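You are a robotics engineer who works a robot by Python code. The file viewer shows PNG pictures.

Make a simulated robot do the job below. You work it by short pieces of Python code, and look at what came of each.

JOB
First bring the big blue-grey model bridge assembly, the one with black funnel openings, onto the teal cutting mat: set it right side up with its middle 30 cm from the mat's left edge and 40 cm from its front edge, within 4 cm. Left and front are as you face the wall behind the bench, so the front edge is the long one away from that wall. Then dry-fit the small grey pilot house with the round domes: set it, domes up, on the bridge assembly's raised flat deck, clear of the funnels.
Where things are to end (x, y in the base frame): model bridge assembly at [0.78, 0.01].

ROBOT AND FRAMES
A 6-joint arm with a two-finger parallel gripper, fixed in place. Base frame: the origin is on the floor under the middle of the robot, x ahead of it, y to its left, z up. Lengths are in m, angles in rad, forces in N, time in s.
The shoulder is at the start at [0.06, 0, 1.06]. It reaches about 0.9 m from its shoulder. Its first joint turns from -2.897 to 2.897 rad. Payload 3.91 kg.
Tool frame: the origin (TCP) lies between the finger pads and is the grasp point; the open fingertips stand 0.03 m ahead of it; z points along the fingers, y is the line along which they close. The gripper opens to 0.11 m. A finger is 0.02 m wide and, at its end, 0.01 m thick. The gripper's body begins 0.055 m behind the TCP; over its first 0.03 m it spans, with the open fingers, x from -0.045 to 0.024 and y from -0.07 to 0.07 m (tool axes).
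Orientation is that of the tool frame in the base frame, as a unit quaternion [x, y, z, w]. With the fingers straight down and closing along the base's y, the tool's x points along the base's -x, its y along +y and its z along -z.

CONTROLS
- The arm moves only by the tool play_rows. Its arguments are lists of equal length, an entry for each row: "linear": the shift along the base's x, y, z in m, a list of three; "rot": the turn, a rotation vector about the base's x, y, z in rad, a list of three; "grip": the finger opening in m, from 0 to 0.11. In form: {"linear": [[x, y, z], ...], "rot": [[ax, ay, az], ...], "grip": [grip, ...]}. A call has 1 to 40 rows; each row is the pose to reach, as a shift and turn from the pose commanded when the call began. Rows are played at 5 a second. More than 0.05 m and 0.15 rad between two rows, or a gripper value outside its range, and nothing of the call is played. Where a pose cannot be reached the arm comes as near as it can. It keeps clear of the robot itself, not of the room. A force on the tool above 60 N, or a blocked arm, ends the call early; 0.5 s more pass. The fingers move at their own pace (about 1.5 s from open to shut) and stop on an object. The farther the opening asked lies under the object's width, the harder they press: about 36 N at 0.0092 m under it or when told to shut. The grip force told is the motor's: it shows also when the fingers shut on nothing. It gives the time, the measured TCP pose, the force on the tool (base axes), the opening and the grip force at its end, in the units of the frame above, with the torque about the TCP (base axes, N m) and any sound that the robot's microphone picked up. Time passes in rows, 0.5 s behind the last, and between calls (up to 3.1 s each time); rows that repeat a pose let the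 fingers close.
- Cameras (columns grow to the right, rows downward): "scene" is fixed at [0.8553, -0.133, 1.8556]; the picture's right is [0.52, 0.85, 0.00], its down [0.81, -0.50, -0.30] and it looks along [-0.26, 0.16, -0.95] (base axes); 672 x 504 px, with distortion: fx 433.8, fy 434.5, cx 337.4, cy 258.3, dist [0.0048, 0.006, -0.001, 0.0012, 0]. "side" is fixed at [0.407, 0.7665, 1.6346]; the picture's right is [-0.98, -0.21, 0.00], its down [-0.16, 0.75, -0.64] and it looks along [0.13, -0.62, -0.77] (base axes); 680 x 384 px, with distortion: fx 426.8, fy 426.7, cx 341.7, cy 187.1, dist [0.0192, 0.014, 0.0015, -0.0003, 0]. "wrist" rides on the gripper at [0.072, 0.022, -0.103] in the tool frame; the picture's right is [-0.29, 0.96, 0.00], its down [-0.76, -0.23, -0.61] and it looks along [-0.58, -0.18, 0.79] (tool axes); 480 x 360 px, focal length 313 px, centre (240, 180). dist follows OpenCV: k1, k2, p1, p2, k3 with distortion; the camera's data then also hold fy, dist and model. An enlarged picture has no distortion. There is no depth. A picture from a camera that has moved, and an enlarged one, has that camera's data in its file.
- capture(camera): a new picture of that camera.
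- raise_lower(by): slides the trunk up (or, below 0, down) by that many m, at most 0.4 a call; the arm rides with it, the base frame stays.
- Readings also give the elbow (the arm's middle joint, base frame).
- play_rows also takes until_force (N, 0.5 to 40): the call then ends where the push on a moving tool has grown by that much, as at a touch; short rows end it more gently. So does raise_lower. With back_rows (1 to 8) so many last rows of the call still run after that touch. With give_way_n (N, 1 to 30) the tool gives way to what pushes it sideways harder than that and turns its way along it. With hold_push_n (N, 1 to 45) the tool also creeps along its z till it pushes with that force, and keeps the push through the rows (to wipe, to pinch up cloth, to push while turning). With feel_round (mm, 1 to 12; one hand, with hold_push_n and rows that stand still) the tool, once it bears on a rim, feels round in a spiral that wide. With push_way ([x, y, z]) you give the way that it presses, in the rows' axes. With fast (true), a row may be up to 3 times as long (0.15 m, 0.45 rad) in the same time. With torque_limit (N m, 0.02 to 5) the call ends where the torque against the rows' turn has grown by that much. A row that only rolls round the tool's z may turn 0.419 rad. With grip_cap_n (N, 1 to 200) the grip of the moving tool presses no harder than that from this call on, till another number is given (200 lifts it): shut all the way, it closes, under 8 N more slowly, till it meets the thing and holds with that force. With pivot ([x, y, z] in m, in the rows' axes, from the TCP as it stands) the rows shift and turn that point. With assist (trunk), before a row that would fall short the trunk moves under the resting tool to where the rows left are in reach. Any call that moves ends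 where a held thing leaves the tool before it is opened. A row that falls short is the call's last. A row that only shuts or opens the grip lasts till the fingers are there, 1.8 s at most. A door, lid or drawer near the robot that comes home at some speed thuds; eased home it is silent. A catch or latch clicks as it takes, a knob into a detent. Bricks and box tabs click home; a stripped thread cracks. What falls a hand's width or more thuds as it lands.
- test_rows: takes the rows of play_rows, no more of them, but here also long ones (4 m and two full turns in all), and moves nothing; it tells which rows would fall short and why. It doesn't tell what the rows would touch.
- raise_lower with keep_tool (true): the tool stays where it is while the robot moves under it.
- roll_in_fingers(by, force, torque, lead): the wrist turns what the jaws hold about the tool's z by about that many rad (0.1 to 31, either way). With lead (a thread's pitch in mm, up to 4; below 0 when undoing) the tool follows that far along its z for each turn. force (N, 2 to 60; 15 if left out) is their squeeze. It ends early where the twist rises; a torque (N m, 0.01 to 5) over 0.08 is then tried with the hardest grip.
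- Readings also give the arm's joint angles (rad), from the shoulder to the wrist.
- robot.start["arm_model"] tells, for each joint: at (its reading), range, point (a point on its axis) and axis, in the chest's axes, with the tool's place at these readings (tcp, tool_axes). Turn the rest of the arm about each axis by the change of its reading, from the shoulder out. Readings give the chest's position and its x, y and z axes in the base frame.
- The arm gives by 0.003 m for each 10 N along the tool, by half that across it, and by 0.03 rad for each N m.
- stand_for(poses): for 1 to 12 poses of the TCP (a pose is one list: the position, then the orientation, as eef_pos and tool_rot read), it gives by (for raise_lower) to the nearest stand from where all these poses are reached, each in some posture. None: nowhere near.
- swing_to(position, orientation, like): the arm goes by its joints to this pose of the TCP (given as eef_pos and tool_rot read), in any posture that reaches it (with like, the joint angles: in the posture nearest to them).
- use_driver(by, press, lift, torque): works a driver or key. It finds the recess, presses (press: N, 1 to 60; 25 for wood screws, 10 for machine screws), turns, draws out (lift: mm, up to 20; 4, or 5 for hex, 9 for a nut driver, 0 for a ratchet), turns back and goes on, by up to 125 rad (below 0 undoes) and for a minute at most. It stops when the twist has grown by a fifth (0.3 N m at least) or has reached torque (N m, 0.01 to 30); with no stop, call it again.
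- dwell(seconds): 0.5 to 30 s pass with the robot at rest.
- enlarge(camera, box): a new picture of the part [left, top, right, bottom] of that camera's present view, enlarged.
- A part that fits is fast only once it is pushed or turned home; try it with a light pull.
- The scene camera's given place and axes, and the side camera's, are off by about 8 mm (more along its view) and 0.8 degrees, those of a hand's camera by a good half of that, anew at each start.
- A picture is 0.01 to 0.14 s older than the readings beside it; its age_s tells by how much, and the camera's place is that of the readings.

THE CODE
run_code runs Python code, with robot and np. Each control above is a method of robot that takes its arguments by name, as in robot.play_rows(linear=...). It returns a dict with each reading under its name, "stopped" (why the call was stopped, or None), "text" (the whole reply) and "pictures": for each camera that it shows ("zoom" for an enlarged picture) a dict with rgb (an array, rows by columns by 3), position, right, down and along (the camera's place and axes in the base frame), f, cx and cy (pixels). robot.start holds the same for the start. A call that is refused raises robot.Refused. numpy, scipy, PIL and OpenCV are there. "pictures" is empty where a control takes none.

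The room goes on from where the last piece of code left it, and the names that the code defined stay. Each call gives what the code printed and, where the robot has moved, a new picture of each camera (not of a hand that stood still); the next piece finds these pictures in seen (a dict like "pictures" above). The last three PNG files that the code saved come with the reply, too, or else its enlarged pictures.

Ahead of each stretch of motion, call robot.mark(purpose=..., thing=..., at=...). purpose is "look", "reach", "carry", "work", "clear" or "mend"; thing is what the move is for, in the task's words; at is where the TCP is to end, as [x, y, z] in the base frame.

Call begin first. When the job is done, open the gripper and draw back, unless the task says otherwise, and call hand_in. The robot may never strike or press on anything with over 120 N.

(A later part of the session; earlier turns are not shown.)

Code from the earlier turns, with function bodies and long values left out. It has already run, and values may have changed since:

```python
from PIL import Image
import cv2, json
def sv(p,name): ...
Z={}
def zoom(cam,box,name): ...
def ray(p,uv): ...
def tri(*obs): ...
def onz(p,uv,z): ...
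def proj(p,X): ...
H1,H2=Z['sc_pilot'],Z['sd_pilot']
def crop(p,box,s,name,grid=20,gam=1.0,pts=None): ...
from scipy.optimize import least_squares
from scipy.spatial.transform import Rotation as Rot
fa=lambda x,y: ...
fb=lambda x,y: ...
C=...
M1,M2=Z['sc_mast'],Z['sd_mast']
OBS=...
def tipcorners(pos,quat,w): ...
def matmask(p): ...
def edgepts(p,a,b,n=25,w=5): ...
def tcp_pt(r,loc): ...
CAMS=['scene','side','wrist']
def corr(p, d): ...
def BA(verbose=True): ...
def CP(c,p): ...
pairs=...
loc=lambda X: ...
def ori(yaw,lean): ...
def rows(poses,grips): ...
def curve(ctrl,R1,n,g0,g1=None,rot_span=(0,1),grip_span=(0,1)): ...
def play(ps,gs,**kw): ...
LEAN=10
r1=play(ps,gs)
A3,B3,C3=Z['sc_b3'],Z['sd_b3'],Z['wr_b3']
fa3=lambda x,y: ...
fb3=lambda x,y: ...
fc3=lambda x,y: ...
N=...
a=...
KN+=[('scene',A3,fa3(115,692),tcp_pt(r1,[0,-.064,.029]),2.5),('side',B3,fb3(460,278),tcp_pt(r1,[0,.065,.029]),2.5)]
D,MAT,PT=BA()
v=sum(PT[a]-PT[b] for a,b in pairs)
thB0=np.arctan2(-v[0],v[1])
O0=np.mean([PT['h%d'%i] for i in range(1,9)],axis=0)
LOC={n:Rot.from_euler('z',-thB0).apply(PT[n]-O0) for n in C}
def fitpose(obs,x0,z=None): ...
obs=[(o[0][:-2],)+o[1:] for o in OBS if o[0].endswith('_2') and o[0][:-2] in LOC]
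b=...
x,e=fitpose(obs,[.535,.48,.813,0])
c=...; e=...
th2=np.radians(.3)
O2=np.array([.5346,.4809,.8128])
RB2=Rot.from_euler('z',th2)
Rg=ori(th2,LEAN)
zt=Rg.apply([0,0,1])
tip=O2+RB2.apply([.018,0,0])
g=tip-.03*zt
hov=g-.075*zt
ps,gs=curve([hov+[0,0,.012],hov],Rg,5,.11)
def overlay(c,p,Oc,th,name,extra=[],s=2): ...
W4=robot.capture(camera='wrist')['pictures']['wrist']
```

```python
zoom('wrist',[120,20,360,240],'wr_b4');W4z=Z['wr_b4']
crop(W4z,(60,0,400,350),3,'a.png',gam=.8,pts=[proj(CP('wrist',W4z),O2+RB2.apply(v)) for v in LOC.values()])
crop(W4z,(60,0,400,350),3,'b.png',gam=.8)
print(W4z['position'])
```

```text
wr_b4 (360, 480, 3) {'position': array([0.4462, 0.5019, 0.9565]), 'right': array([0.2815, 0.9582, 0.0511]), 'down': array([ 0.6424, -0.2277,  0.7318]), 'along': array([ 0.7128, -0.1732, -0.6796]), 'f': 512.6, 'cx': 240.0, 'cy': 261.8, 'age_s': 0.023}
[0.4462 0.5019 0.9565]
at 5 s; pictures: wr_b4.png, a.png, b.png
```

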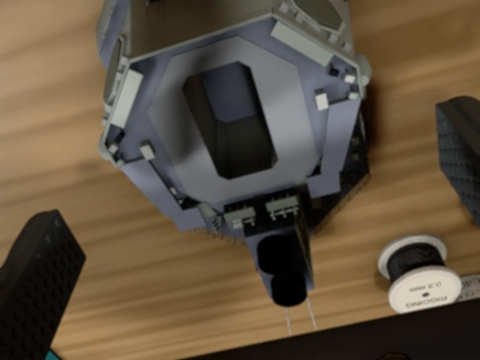

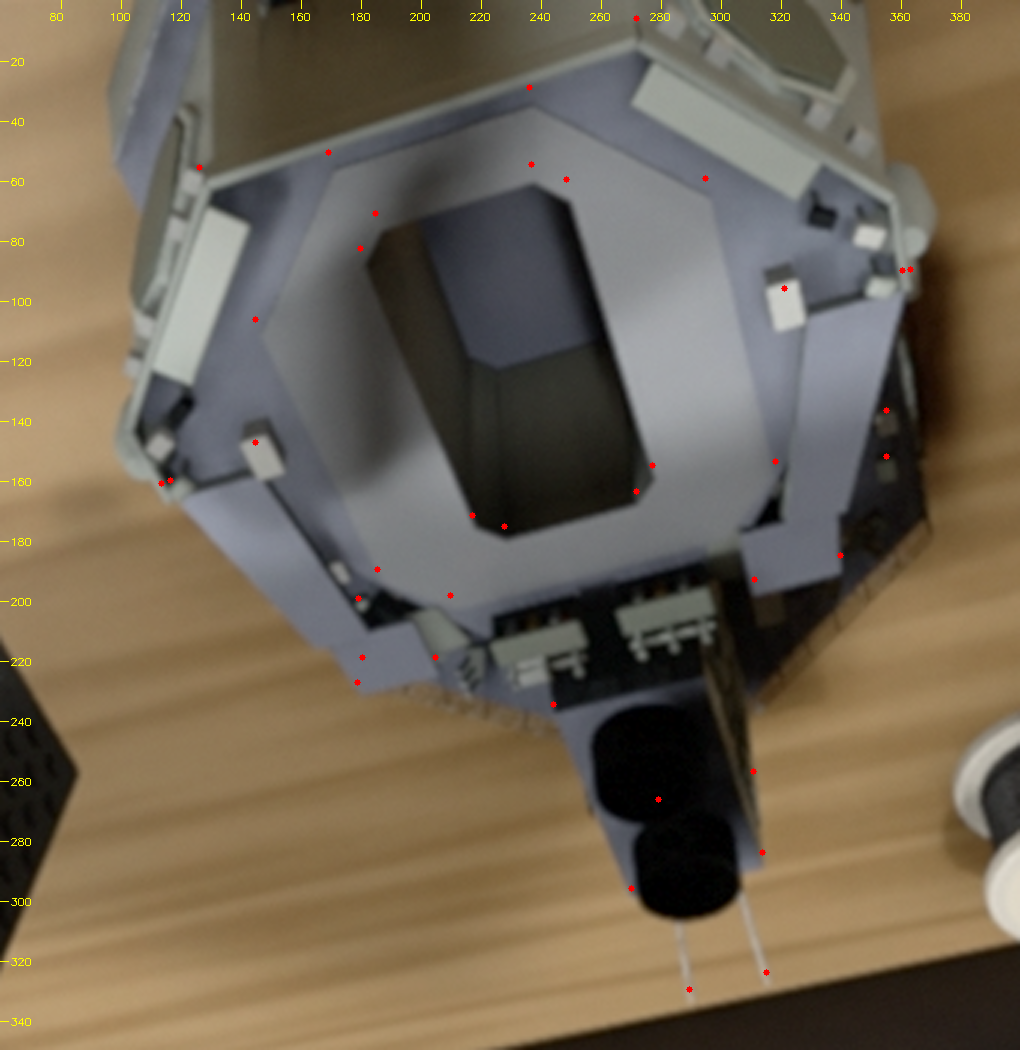

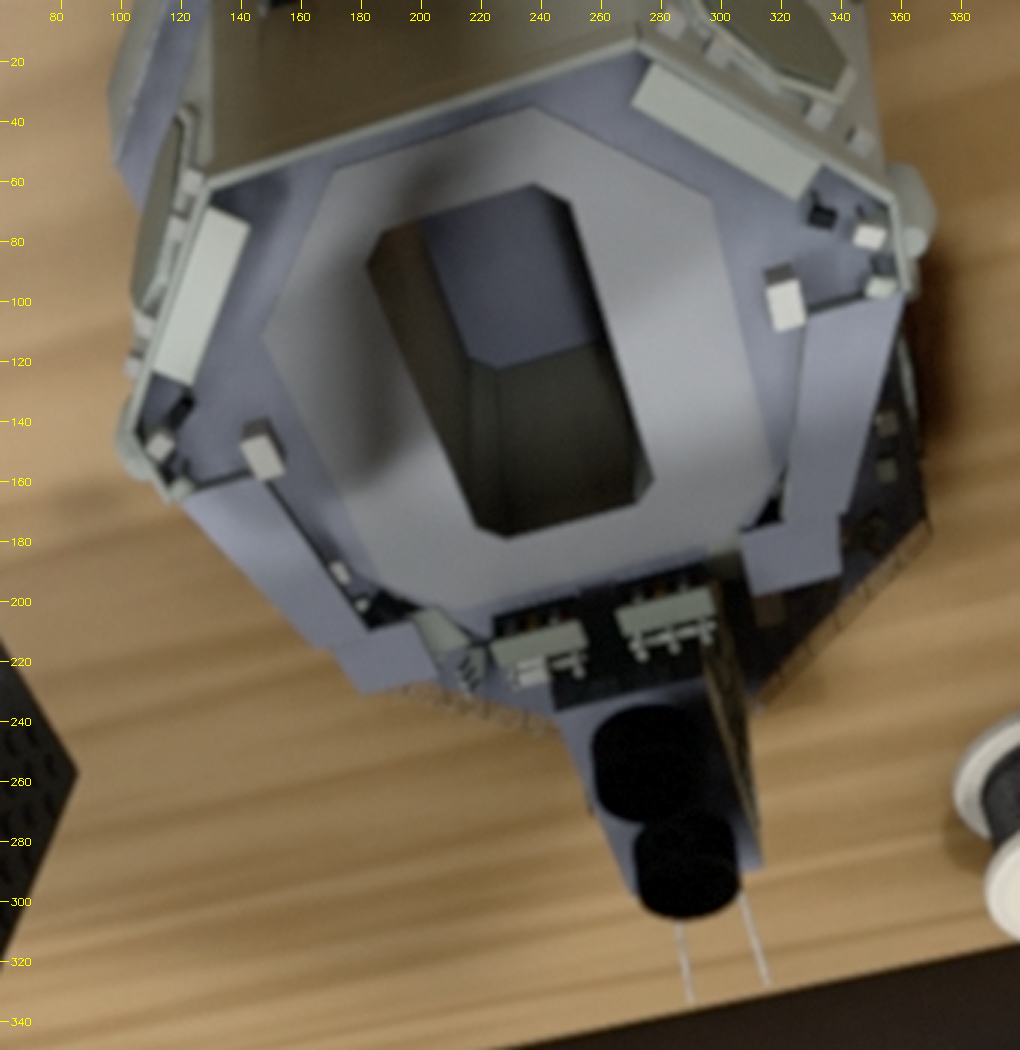

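```python
g=g+[.001,0,0]
ps,gs=curve([g],Rg,7,.11)
ps+=[ps[-1]]*2;gs+=[0.07]*2
robot.mark(purpose='reach',thing='model bridge assembly',at=g.tolist())
r3=play(ps,gs,grip_cap_n=16)
zoom('side',[232,290,350,384],'sd_b5');zoom('scene',[420,135,520,220],'sc_b5')
overlay('side',Z['sd_b5'],O2,th2,'a.png');overlay('scene',Z['sc_b5'],O2,th2,'b.png')
```

```text
t: 7.7
eef_pos: [0.5477, 0.4814, 0.7951]
tool_rot: [-0.002, 0.996, 0.0, 0.088]
force: [0.3, -0.5, 0.8]
mean force: [0.4, 0.3, 0.55]
wrist_torque: [-0.06, -0.02, 0.0]
grip_width: 0.096
gripper_force: 14.0
joint angles: [-0.817, 1.414, 0.0, 0.52, -0.143, 1.091, 0.871]
elbow: [0.303, 0.2581, 1.1461]
joints allow a turn about the tool's z of: [2.094, -3.84]
trunk travel left (down, up): [-0.5, 0.09]
chest position: [0.0009, 0.0012, 1.0603]
chest axes: [[1.0, 0.0, -0.0009], [0.0, 1.0, -0.0017], [0.0009, 0.0017, 1.0]]
sd_b5 (385, 680, 3) {'position': array([0.407 , 0.7665, 1.6346]), 'right': array([-0.9775, -0.2109,  0.    ]), 'down': array([-0.1627,  0.7541, -0.6362]), 'along': array([ 0.1342, -0.6219, -0.7715]), 'f': 1763.6, 'cx': 548.6, 'cy': -423.6, 'age_s': 0.049}
sc_b5 (506, 672, 3) {'position': array([ 0.8553, -0.133 ,  1.8556]), 'right': array([0.5203, 0.854 , 0.    ]), 'down': array([ 0.8141, -0.496 , -0.3019]), 'along': array([-0.2578,  0.1571, -0.9533]), 'f': 2587.4, 'cx': -453.0, 'cy': 732.7, 'age_s': 0.088}
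at 8 s; pictures: scene, wrist, side, sc_b5.png, a.png, b.png
```

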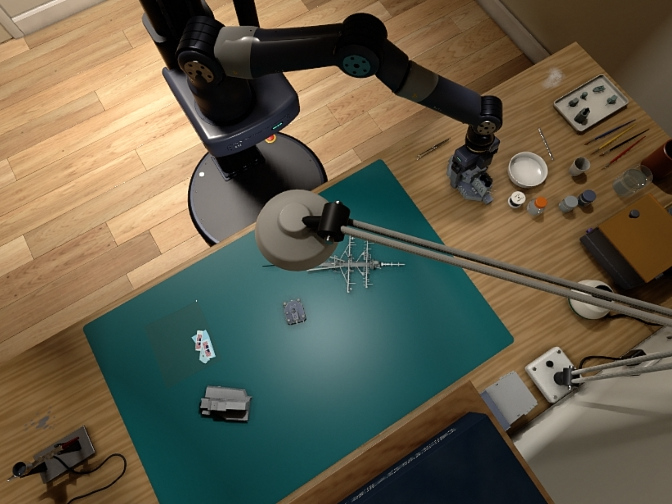

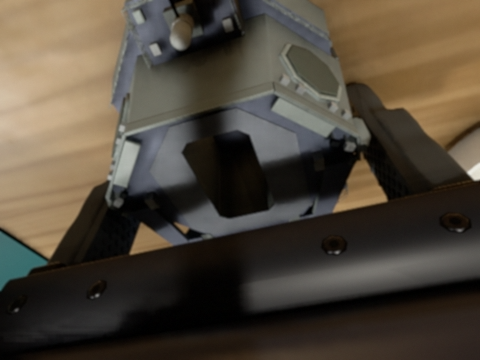

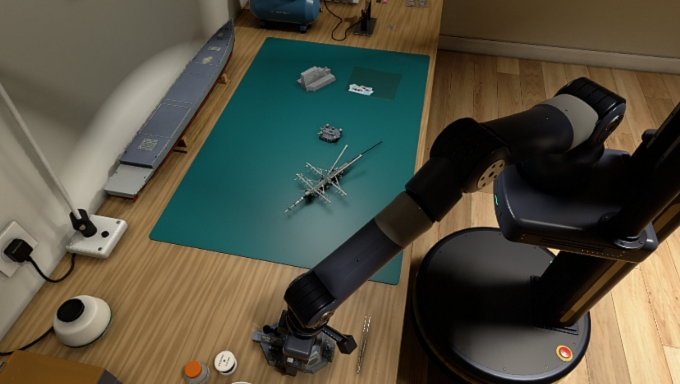

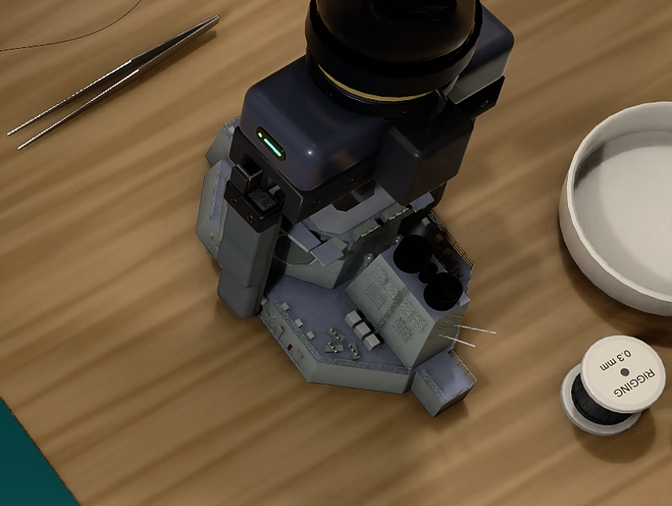

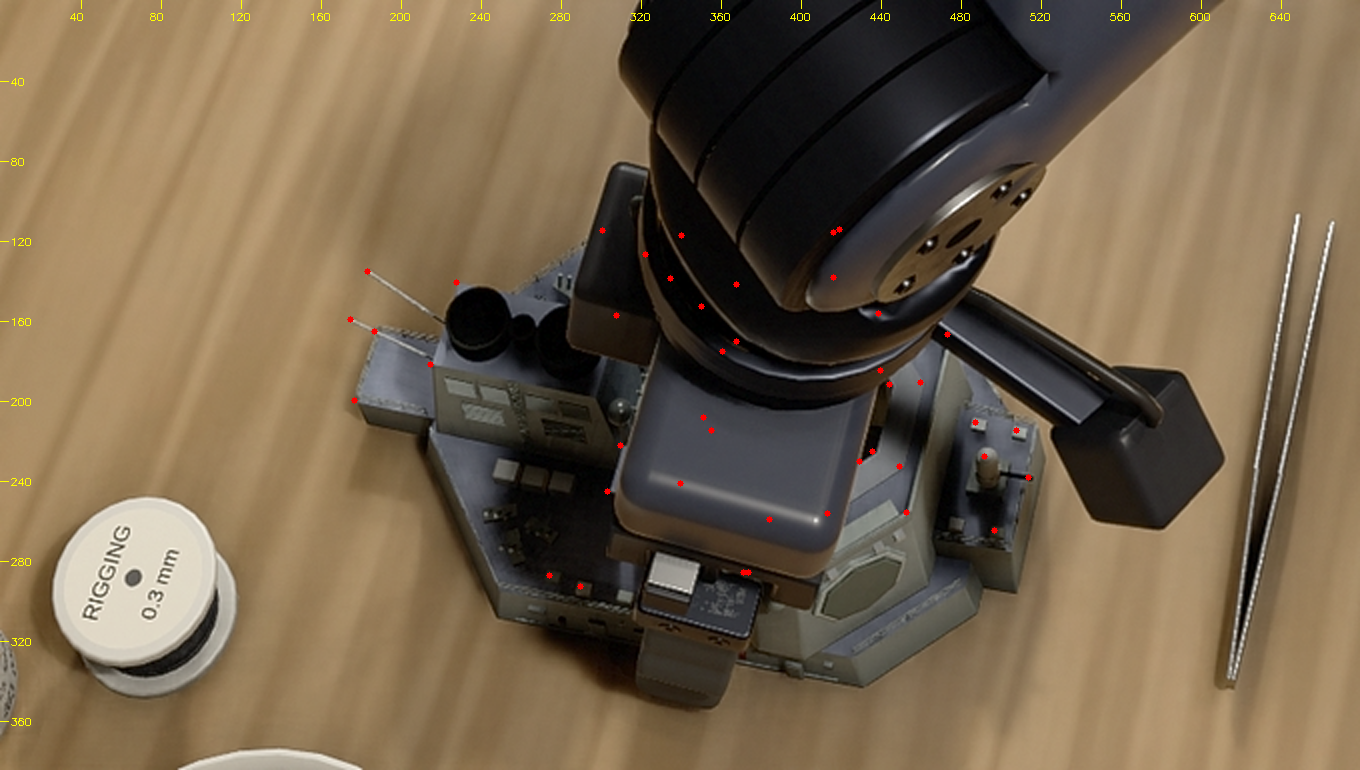

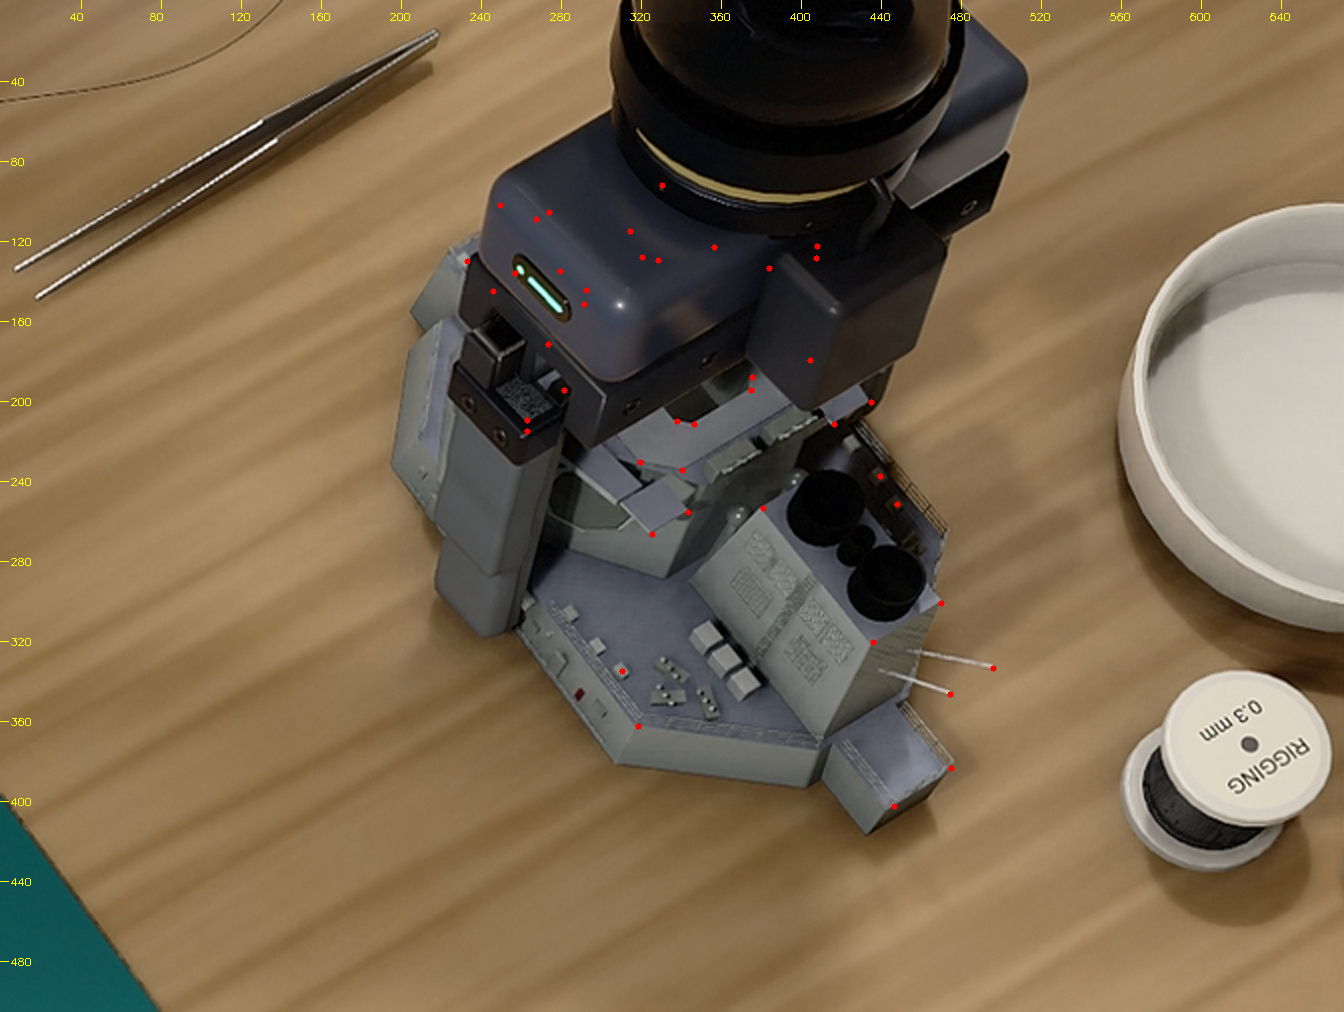

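```python
W5=seen['wrist']
goal=np.array([.778-.029+(g[0]-O2[0]),.009,g[2]+.003])
print(goal)
robot.mark(purpose='carry',thing='model bridge assembly',at=goal.tolist())
ps,gs=curve([g+[0,0,.04],g+[.004,-.01,.06]],Rg,5,.07)
r4=play(ps,gs)
W6=robot.capture(camera='wrist')['pictures']['wrist']
Image.fromarray(np.hstack([W5['rgb'],W6['rgb']]).astype(np.uint8)).resize((1440,540)).save('c.png')
zoom('side',[222,270,340,364],'sd_b6');zoom('scene',[425,125,525,210],'sc_b6')
off=np.array(r4['eef_pos'])-r3['eef_pos']
overlay('side',Z['sd_b6'],O2+off+[-.0006,0,0],th2,'a.png');overlay('scene',Z['sc_b6'],O2+off+[-.0006,0,0],th2,'b.png')
Image.fromarray(np.hstack([W5['rgb'],W6['rgb']]).astype(np.uint8)).resize((1440,540)).save('c.png')
```

```text
[0.7628 0.009  0.7985]
t: 9.1
eef_pos: [0.552, 0.4729, 0.8541]
tool_rot: [-0.003, 0.996, 0.001, 0.088]
force: [0.7, 0.4, -0.8]
wrist_torque: [0.02, -0.03, 0.0]
grip_width: 0.096
gripper_force: 14.1
joint angles: [-0.803, 1.3, 0.0, 0.571, -0.134, 1.148, 0.845]
elbow: [0.2954, 0.2443, 1.1877]
joints allow a turn about the tool's z of: [2.094, -3.84]
trunk travel left (down, up): [-0.5, 0.09]
chest position: [0.0009, 0.0012, 1.0603]
chest axes: [[1.0, 0.0, -0.0009], [0.0, 1.0, -0.0017], [0.0009, 0.0017, 1.0]]
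sd_b6 (385, 680, 3) {'position': array([0.407 , 0.7665, 1.6346]), 'right': array([-0.9775, -0.2109,  0.    ]), 'down': array([-0.1627,  0.7541, -0.6362]), 'along': array([ 0.1342, -0.6219, -0.7715]), 'f': 1758.9, 'cx': 589.0, 'cy': -340.4, 'age_s': 0.05}
sc_b6 (506, 672, 3) {'position': array([ 0.8553, -0.133 ,  1.8556]), 'right': array([0.5203, 0.854 , 0.    ]), 'down': array([ 0.8141, -0.496 , -0.3019]), 'along': array([-0.2578,  0.1571, -0.9533]), 'f': 2587.4, 'cx': -482.5, 'cy': 791.7, 'age_s': 0.089}
at 9 s; pictures: scene, wrist, side, a.png, b.png, c.png
```

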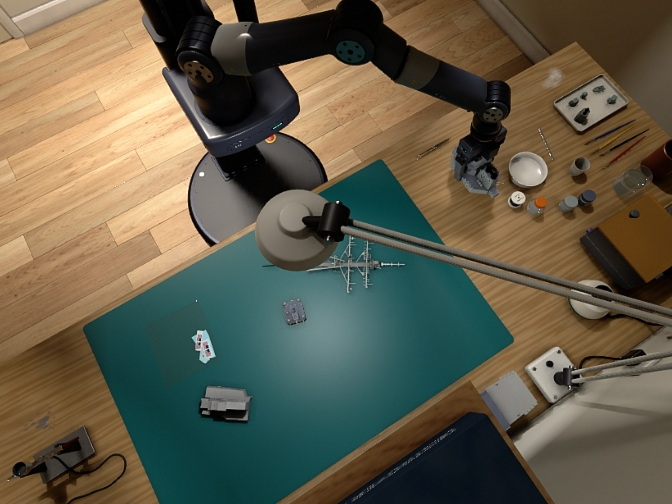

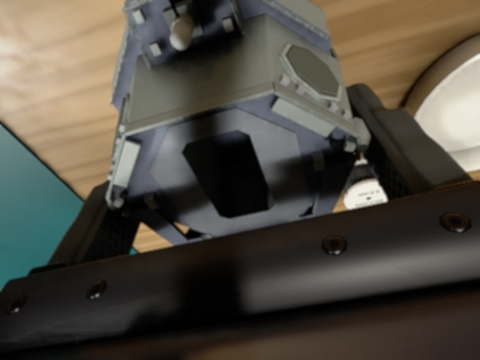

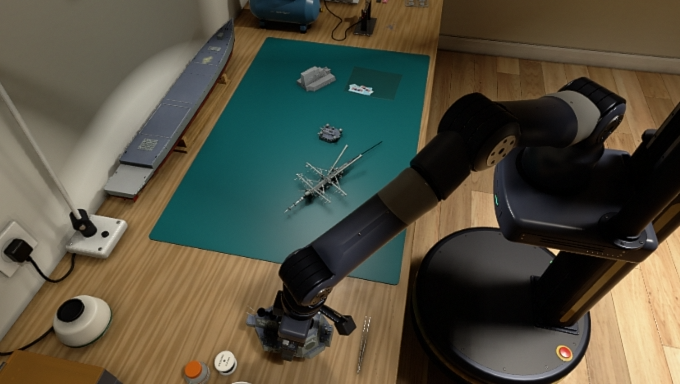

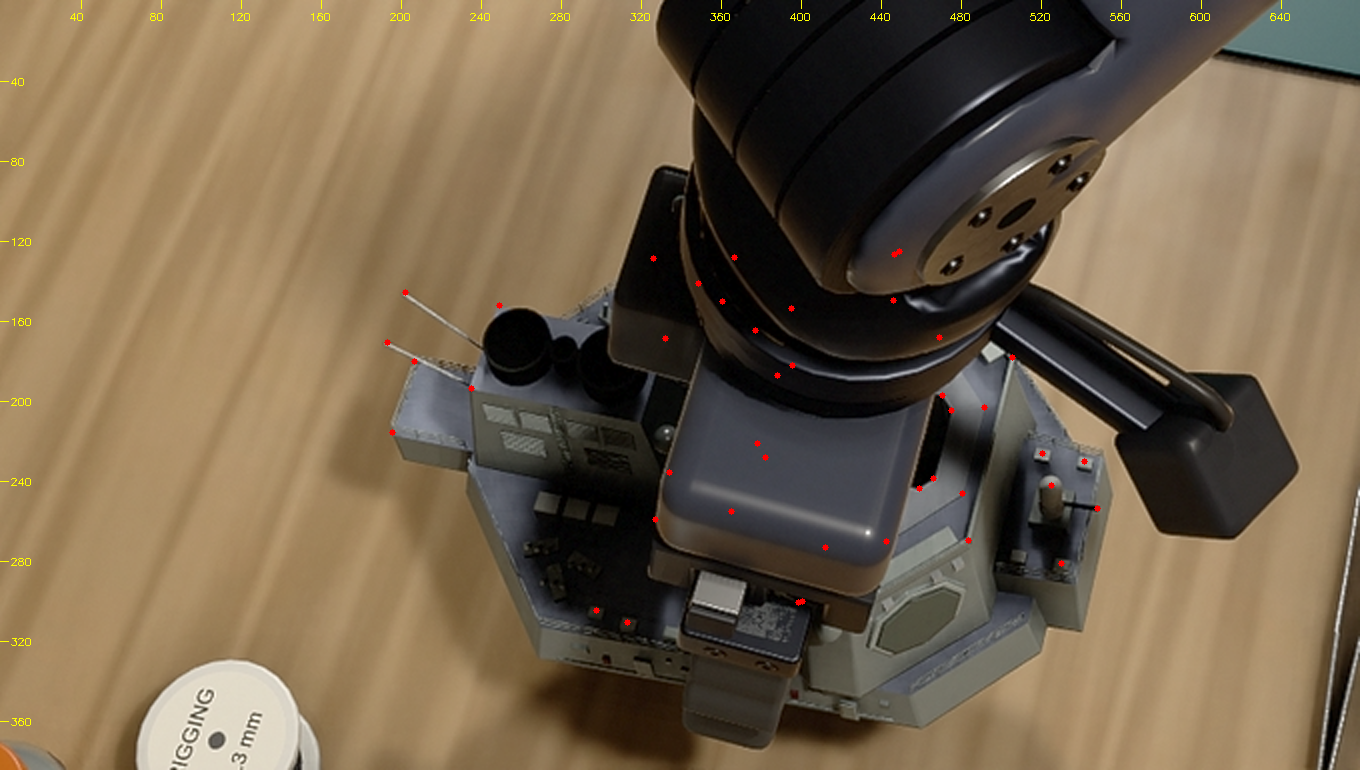

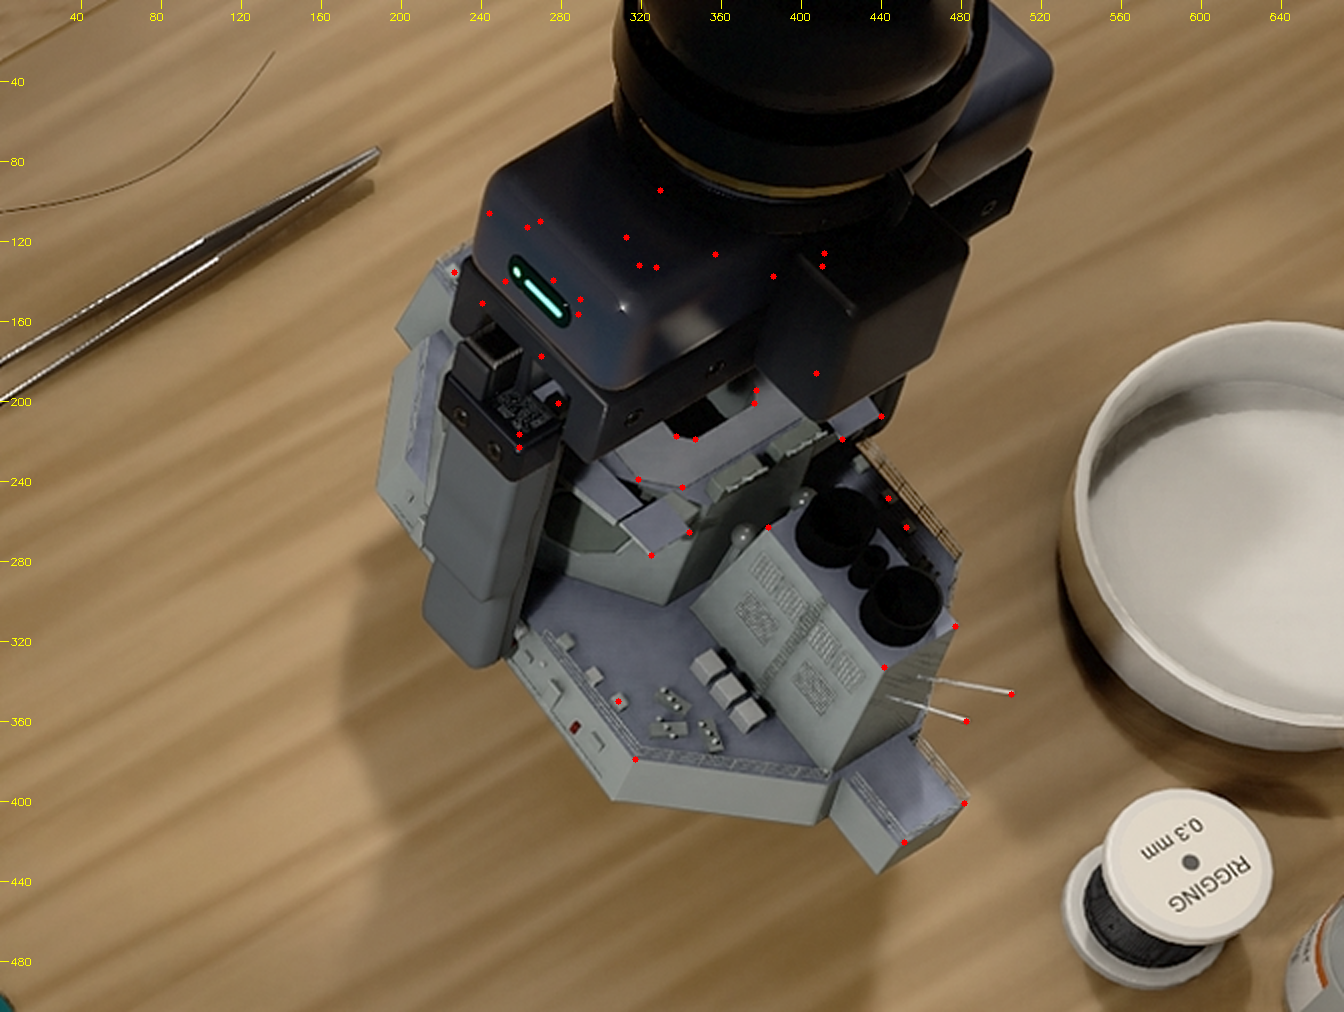

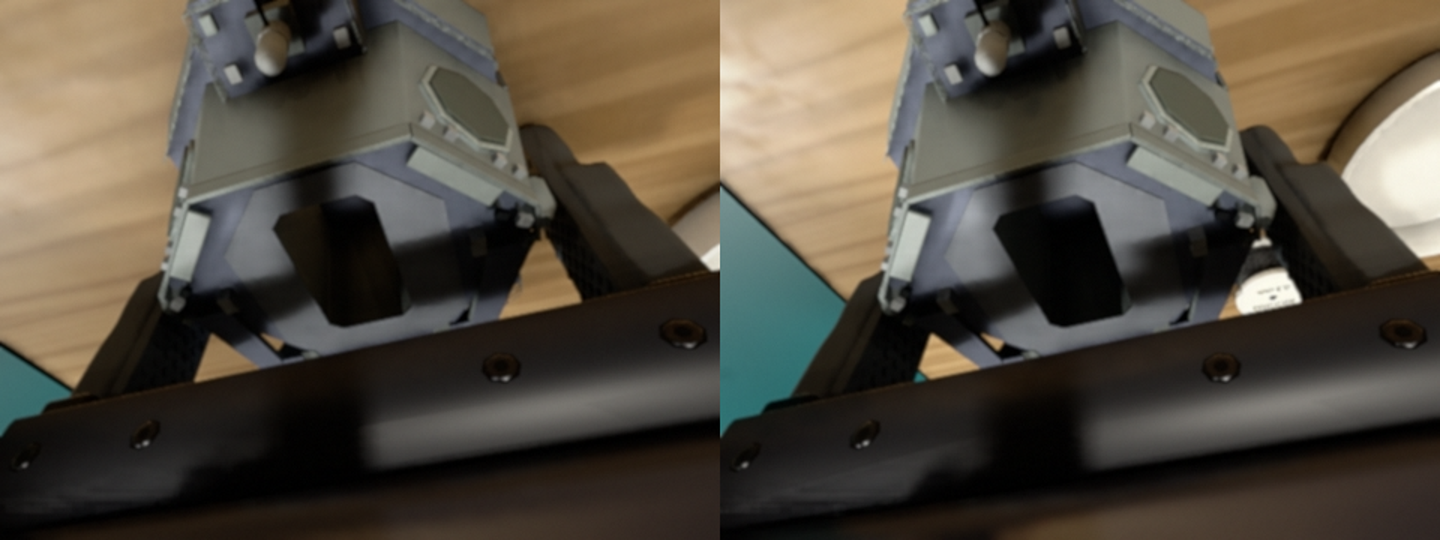

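```python
m1,m2=CP('scene',M1),CP('side',M2)
for n,a,b in [('lower yard',(365,411),(231,147)),('upper yard',(425,395),(194,189)),('upper yard 2',(429,240),(321,297)),('lower yard2',(372,223),(382,269)),('tip',(554,318),(146,335)),('leg',(225,339),(385,78))]:
    print(n,*tri((m1,a),(m2,b)))
outline=np.array([[-.054,-.016],[-.046,-.0225],[-.0234,-.0445],[.066,-.0463],[.095,-.013],[.112,-.009],[.112,.009],[.095,.013],[.066,.0463],[-.0234,.0445],[-.046,.0225],[-.054,.016]])
zoom('scene',[270,220,450,400],'sc_t')
crop(Z['sc_t'],(0,0,672,506),2,'a.png',grid=40,pts=[proj(CP('scene',Z['sc_t']),[.749+x,.009+y,.763]) for x,y in outline])
zoom('side',[180,110,400,250],'sd_t')
crop(Z['sd_t'],(0,0,680,385),2,'b.png',grid=40,pts=[proj(CP('side',Z['sd_t']),[.749+x,.009+y,.763]) for x,y in outline])
```

```text
lower yard [0.6582 0.0151 0.7894] [0.00036658845210058553, 0.0003665884521005565]
upper yard [0.6721 0.0599 0.7914] [0.00026777000036712107, 0.00026777000036695627]
upper yard 2 [0.5679 0.1305 0.7879] [0.0012838100660797576, 0.0012838100660795956]
lower yard2 [0.5333 0.1002 0.789 ] [0.0007866854220949645, 0.0007866854220949805]
tip [0.6715 0.1792 0.7823] [0.0007537568030996781, 0.000753756803099707]
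leg [ 0.5614 -0.0479  0.8156] [0.0004142495319711756, 0.0004142495319709833]
sc_t (506, 672, 3) {'position': array([ 0.8553, -0.133 ,  1.8556]), 'right': array([0.5203, 0.854 , 0.    ]), 'down': array([ 0.8141, -0.496 , -0.3019]), 'along': array([-0.2578,  0.1571, -0.9533]), 'f': 1219.6, 'cx': 272.7, 'cy': 107.4, 'age_s': 0.089}
sd_t (385, 680, 3) {'position': array([0.407 , 0.7665, 1.6346]), 'right': array([-0.9775, -0.2109,  0.    ]), 'down': array([-0.1627,  0.7541, -0.6362]), 'along': array([ 0.1342, -0.6219, -0.7715]), 'f': 1174.0, 'cx': 481.3, 'cy': 211.9, 'age_s': 0.05}
at 9 s; pictures: a.png, sd_t.png, b.png
```

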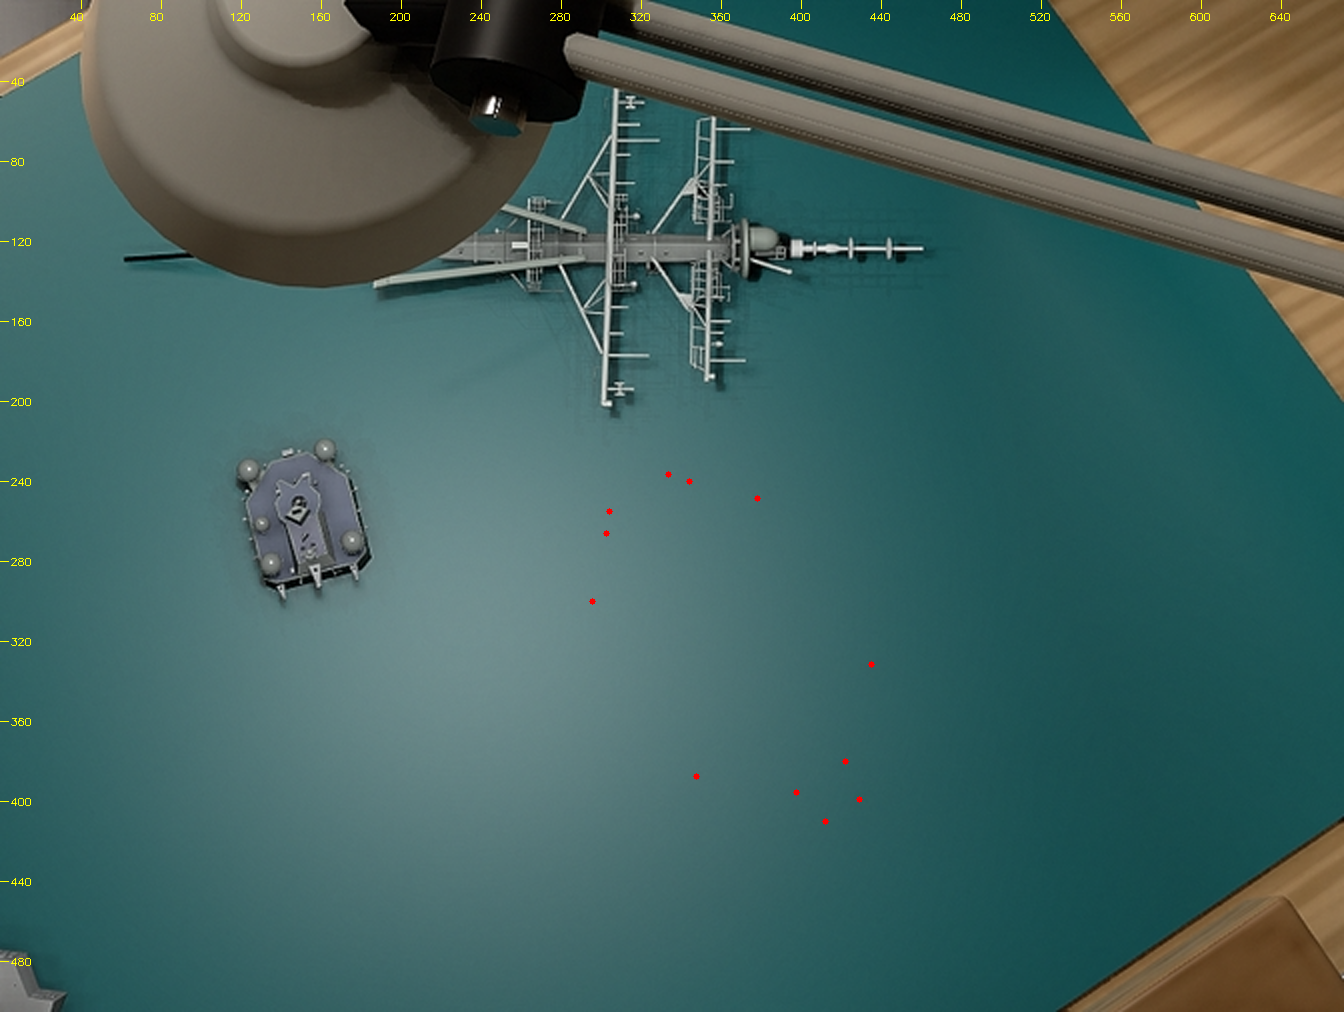

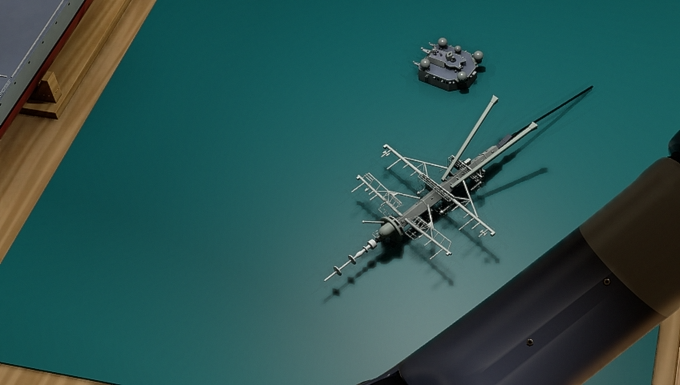

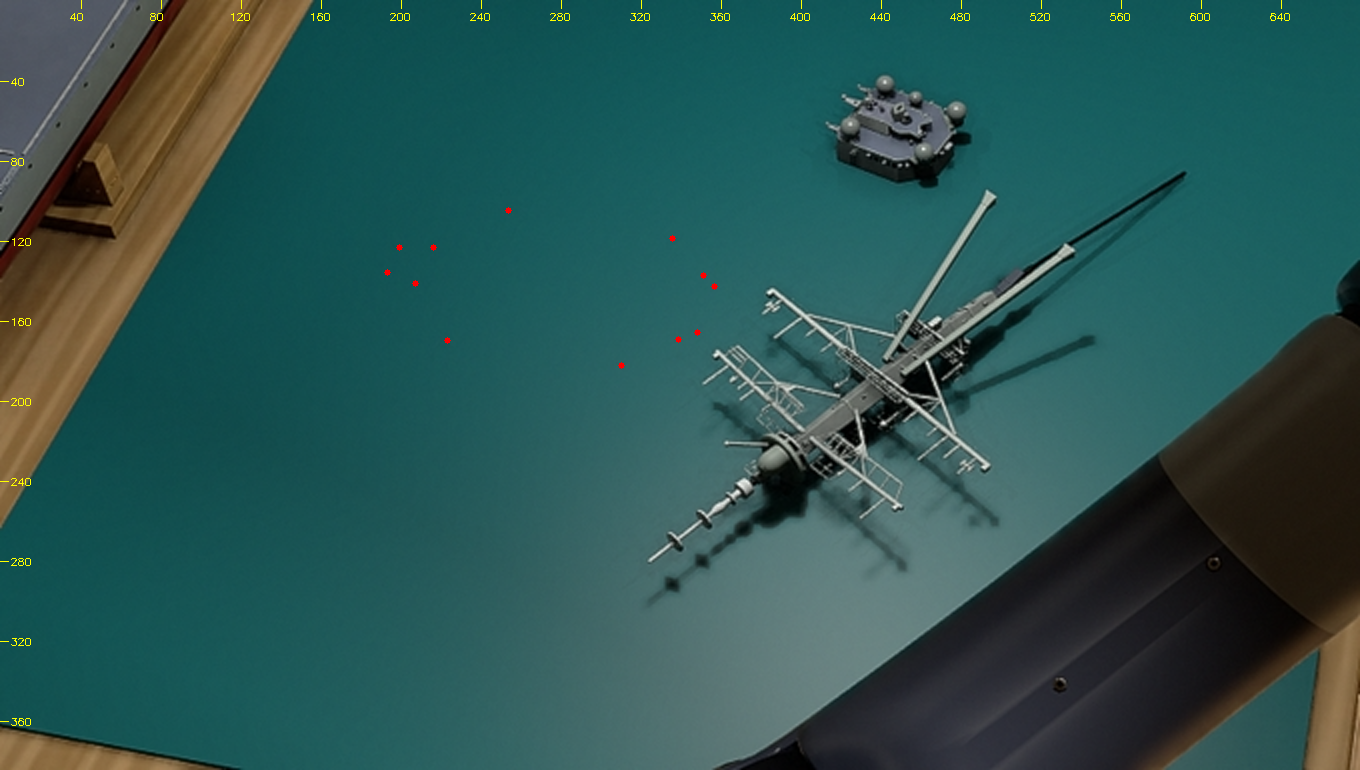

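```python
Rp=ori(0,LEAN)
goal=np.array([.7635,.009,g[2]+.003])
pre=goal+[0,0,.012]
ps,gs=curve([[.60,.36,.895],[.7635,.05,.90],[.7635,.009,.90],[.7635,.009,.87],pre],Rp,19,.07)
A=np.array([p for p,_ in ps]);print(A,np.linalg.norm(np.diff(A,axis=0),axis=1).max())
t=robot.test_rows(**rows(ps,gs))['text'];print(t)
assert 'every row' in t
robot.mark(purpose='carry',thing='model bridge assembly',at=goal.tolist())
r5=play(ps,gs)
if not r5['stopped'] and r5['grip_width']>.09:
    ps=[(pre+[0,0,-d],Rp) for d in np.arange(.003,.0181,.003)]
    r6=play(ps,[.07]*len(ps),until_force=2.5)
```

```text
[[0.5538 0.4676 0.8567]
 [0.5583 0.4575 0.8598]
 [0.5659 0.4409 0.8641]
 [0.5765 0.4182 0.8689]
 [0.5899 0.39   0.8737]
 [0.6058 0.3571 0.8782]
 [0.6236 0.3204 0.8824]
 [0.6427 0.2808 0.886 ]
 [0.6626 0.2394 0.8889]
 [0.6826 0.1973 0.891 ]
 [0.7021 0.1556 0.892 ]
 [0.7205 0.1155 0.8916]
 [0.737  0.0781 0.8892]
 [0.751  0.0446 0.8829]
 [0.7606 0.0191 0.8679]
 [0.7633 0.0102 0.8445]
 [0.7635 0.0091 0.8258]
 [0.7635 0.009  0.8144]
 [0.7635 0.009  0.8105]] 0.046651137163151564
every row is in reach
t: 13.5
eef_pos: [0.7624, 0.0087, 0.8099]
tool_rot: [-0.002, 0.996, 0.001, 0.088]
force: [0.5, 0.1, 0.4]
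wrist_torque: [-0.01, 0.0, -0.01]
grip_width: 0.096
gripper_force: 13.8
joint angles: [-0.012, 1.417, 0.0, 0.464, 0.0, 1.084, 0.009]
elbow: [0.412, 0.0044, 1.1431]
joints allow a turn about the tool's z of: [2.967, -2.967]
trunk travel left (down, up): [-0.5, 0.09]
chest position: [-0.0004, 0.0007, 1.0609]
chest axes: [[1.0, 0.0, -0.0015], [0.0, 1.0, -0.0005], [0.0015, 0.0005, 1.0]]
t: 15.1
eef_pos: [0.7627, 0.0082, 0.7988]
tool_rot: [-0.003, 0.996, 0.001, 0.088]
force: [0.0, -0.2, 0.3]
wrist_torque: [-0.08, 0.0, 0.01]
grip_width: 0.096
gripper_force: 13.5
joint angles: [-0.01, 1.442, 0.0, 0.452, -0.002, 1.073, 0.007]
elbow: [0.4183, 0.0049, 1.1371]
joints allow a turn about the tool's z of: [2.967, -2.967]
trunk travel left (down, up): [-0.5, 0.09]
chest position: [-0.0005, 0.0007, 1.0609]
chest axes: [[1.0, 0.0, -0.0014], [0.0, 1.0, -0.0005], [0.0014, 0.0005, 1.0]]
stopped in row 6: the force on the tool changed by as much as was asked; the commanded pose now lies on the row's line, as far along as the tool got
at 15 s; pictures: scene, wrist, side
```

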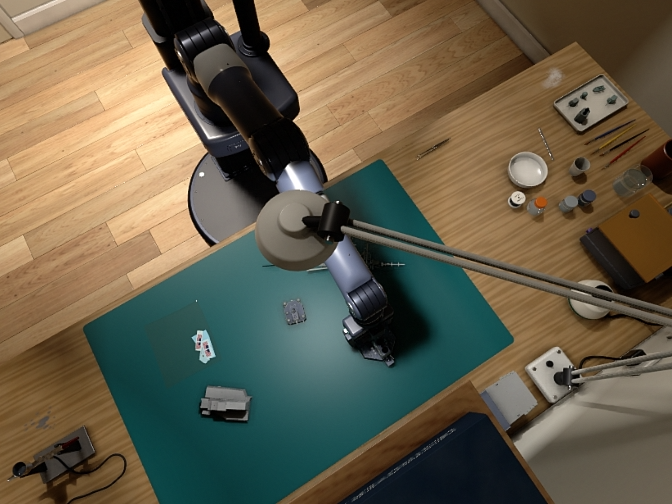

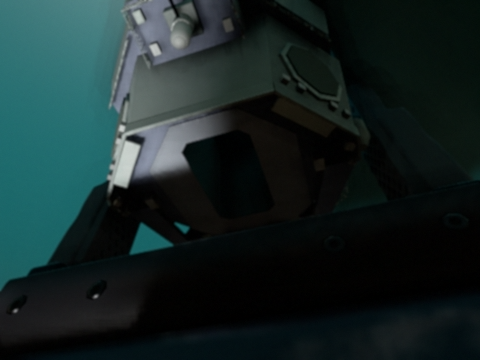

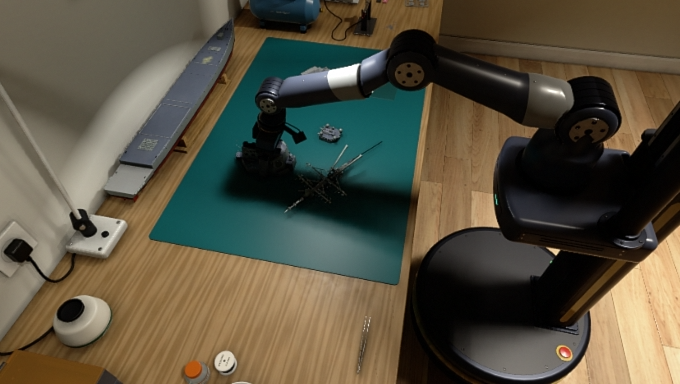

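```python
zoom('scene',[265,290,323,334],'sc_p2');zoom('side',[305,116,355,148],'sd_p2')
H3,H4=Z['sc_p2'],Z['sd_p2']
crop(H1,(220,125,450,380),4,'a.png',gam=.7)
crop(H2,(210,100,470,300),4,'b.png',gam=.6)
a,b=CP('scene',H3),CP('side',H4)
Image.fromarray(np.vstack([cv2.resize(np.asarray(Image.open('sc_p2.png')),(680,512)),np.asarray(Image.open('sd_p2.png'))])).save('c.png')
for n in ['d1','d2','d3','d4','d5']: print(n,PT[n],proj(a,PT[n]),proj(b,PT[n]))
```

```text
sc_p2 (506, 672, 3) {'position': array([ 0.8553, -0.133 ,  1.8556]), 'right': array([0.5203, 0.854 , 0.    ]), 'down': array([ 0.8141, -0.496 , -0.3019]), 'along': array([-0.2578,  0.1571, -0.9533]), 'f': 4987.4, 'cx': 834.9, 'cy': -363.8, 'age_s': 0.047}
sd_p2 (385, 680, 3) {'position': array([0.407 , 0.7665, 1.6346]), 'right': array([-0.9775, -0.2109,  0.    ]), 'down': array([-0.1627,  0.7541, -0.6362]), 'along': array([ 0.1342, -0.6219, -0.7715]), 'f': 5128.3, 'cx': 480.6, 'cy': 854.4, 'age_s': 0.074}
d1 [ 0.5972 -0.1367  0.7833] [227.6891 157.5064] [466.7042 171.9914]
d2 [ 0.6072 -0.1029  0.783 ] [383.9356 115.8465] [395.9093 262.1512]
d3 [ 0.6492 -0.1134  0.7835] [439.6181 301.7487] [234.938  206.0163]
d4 [ 0.6391 -0.1493  0.7834] [273.1156 349.3401] [310.1062 113.0465]
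d5 [ 0.6212 -0.1438  0.7819] [254.7142 267.6339] [376.6893 142.7809]
at 15 s; pictures: a.png, b.png, c.png
```

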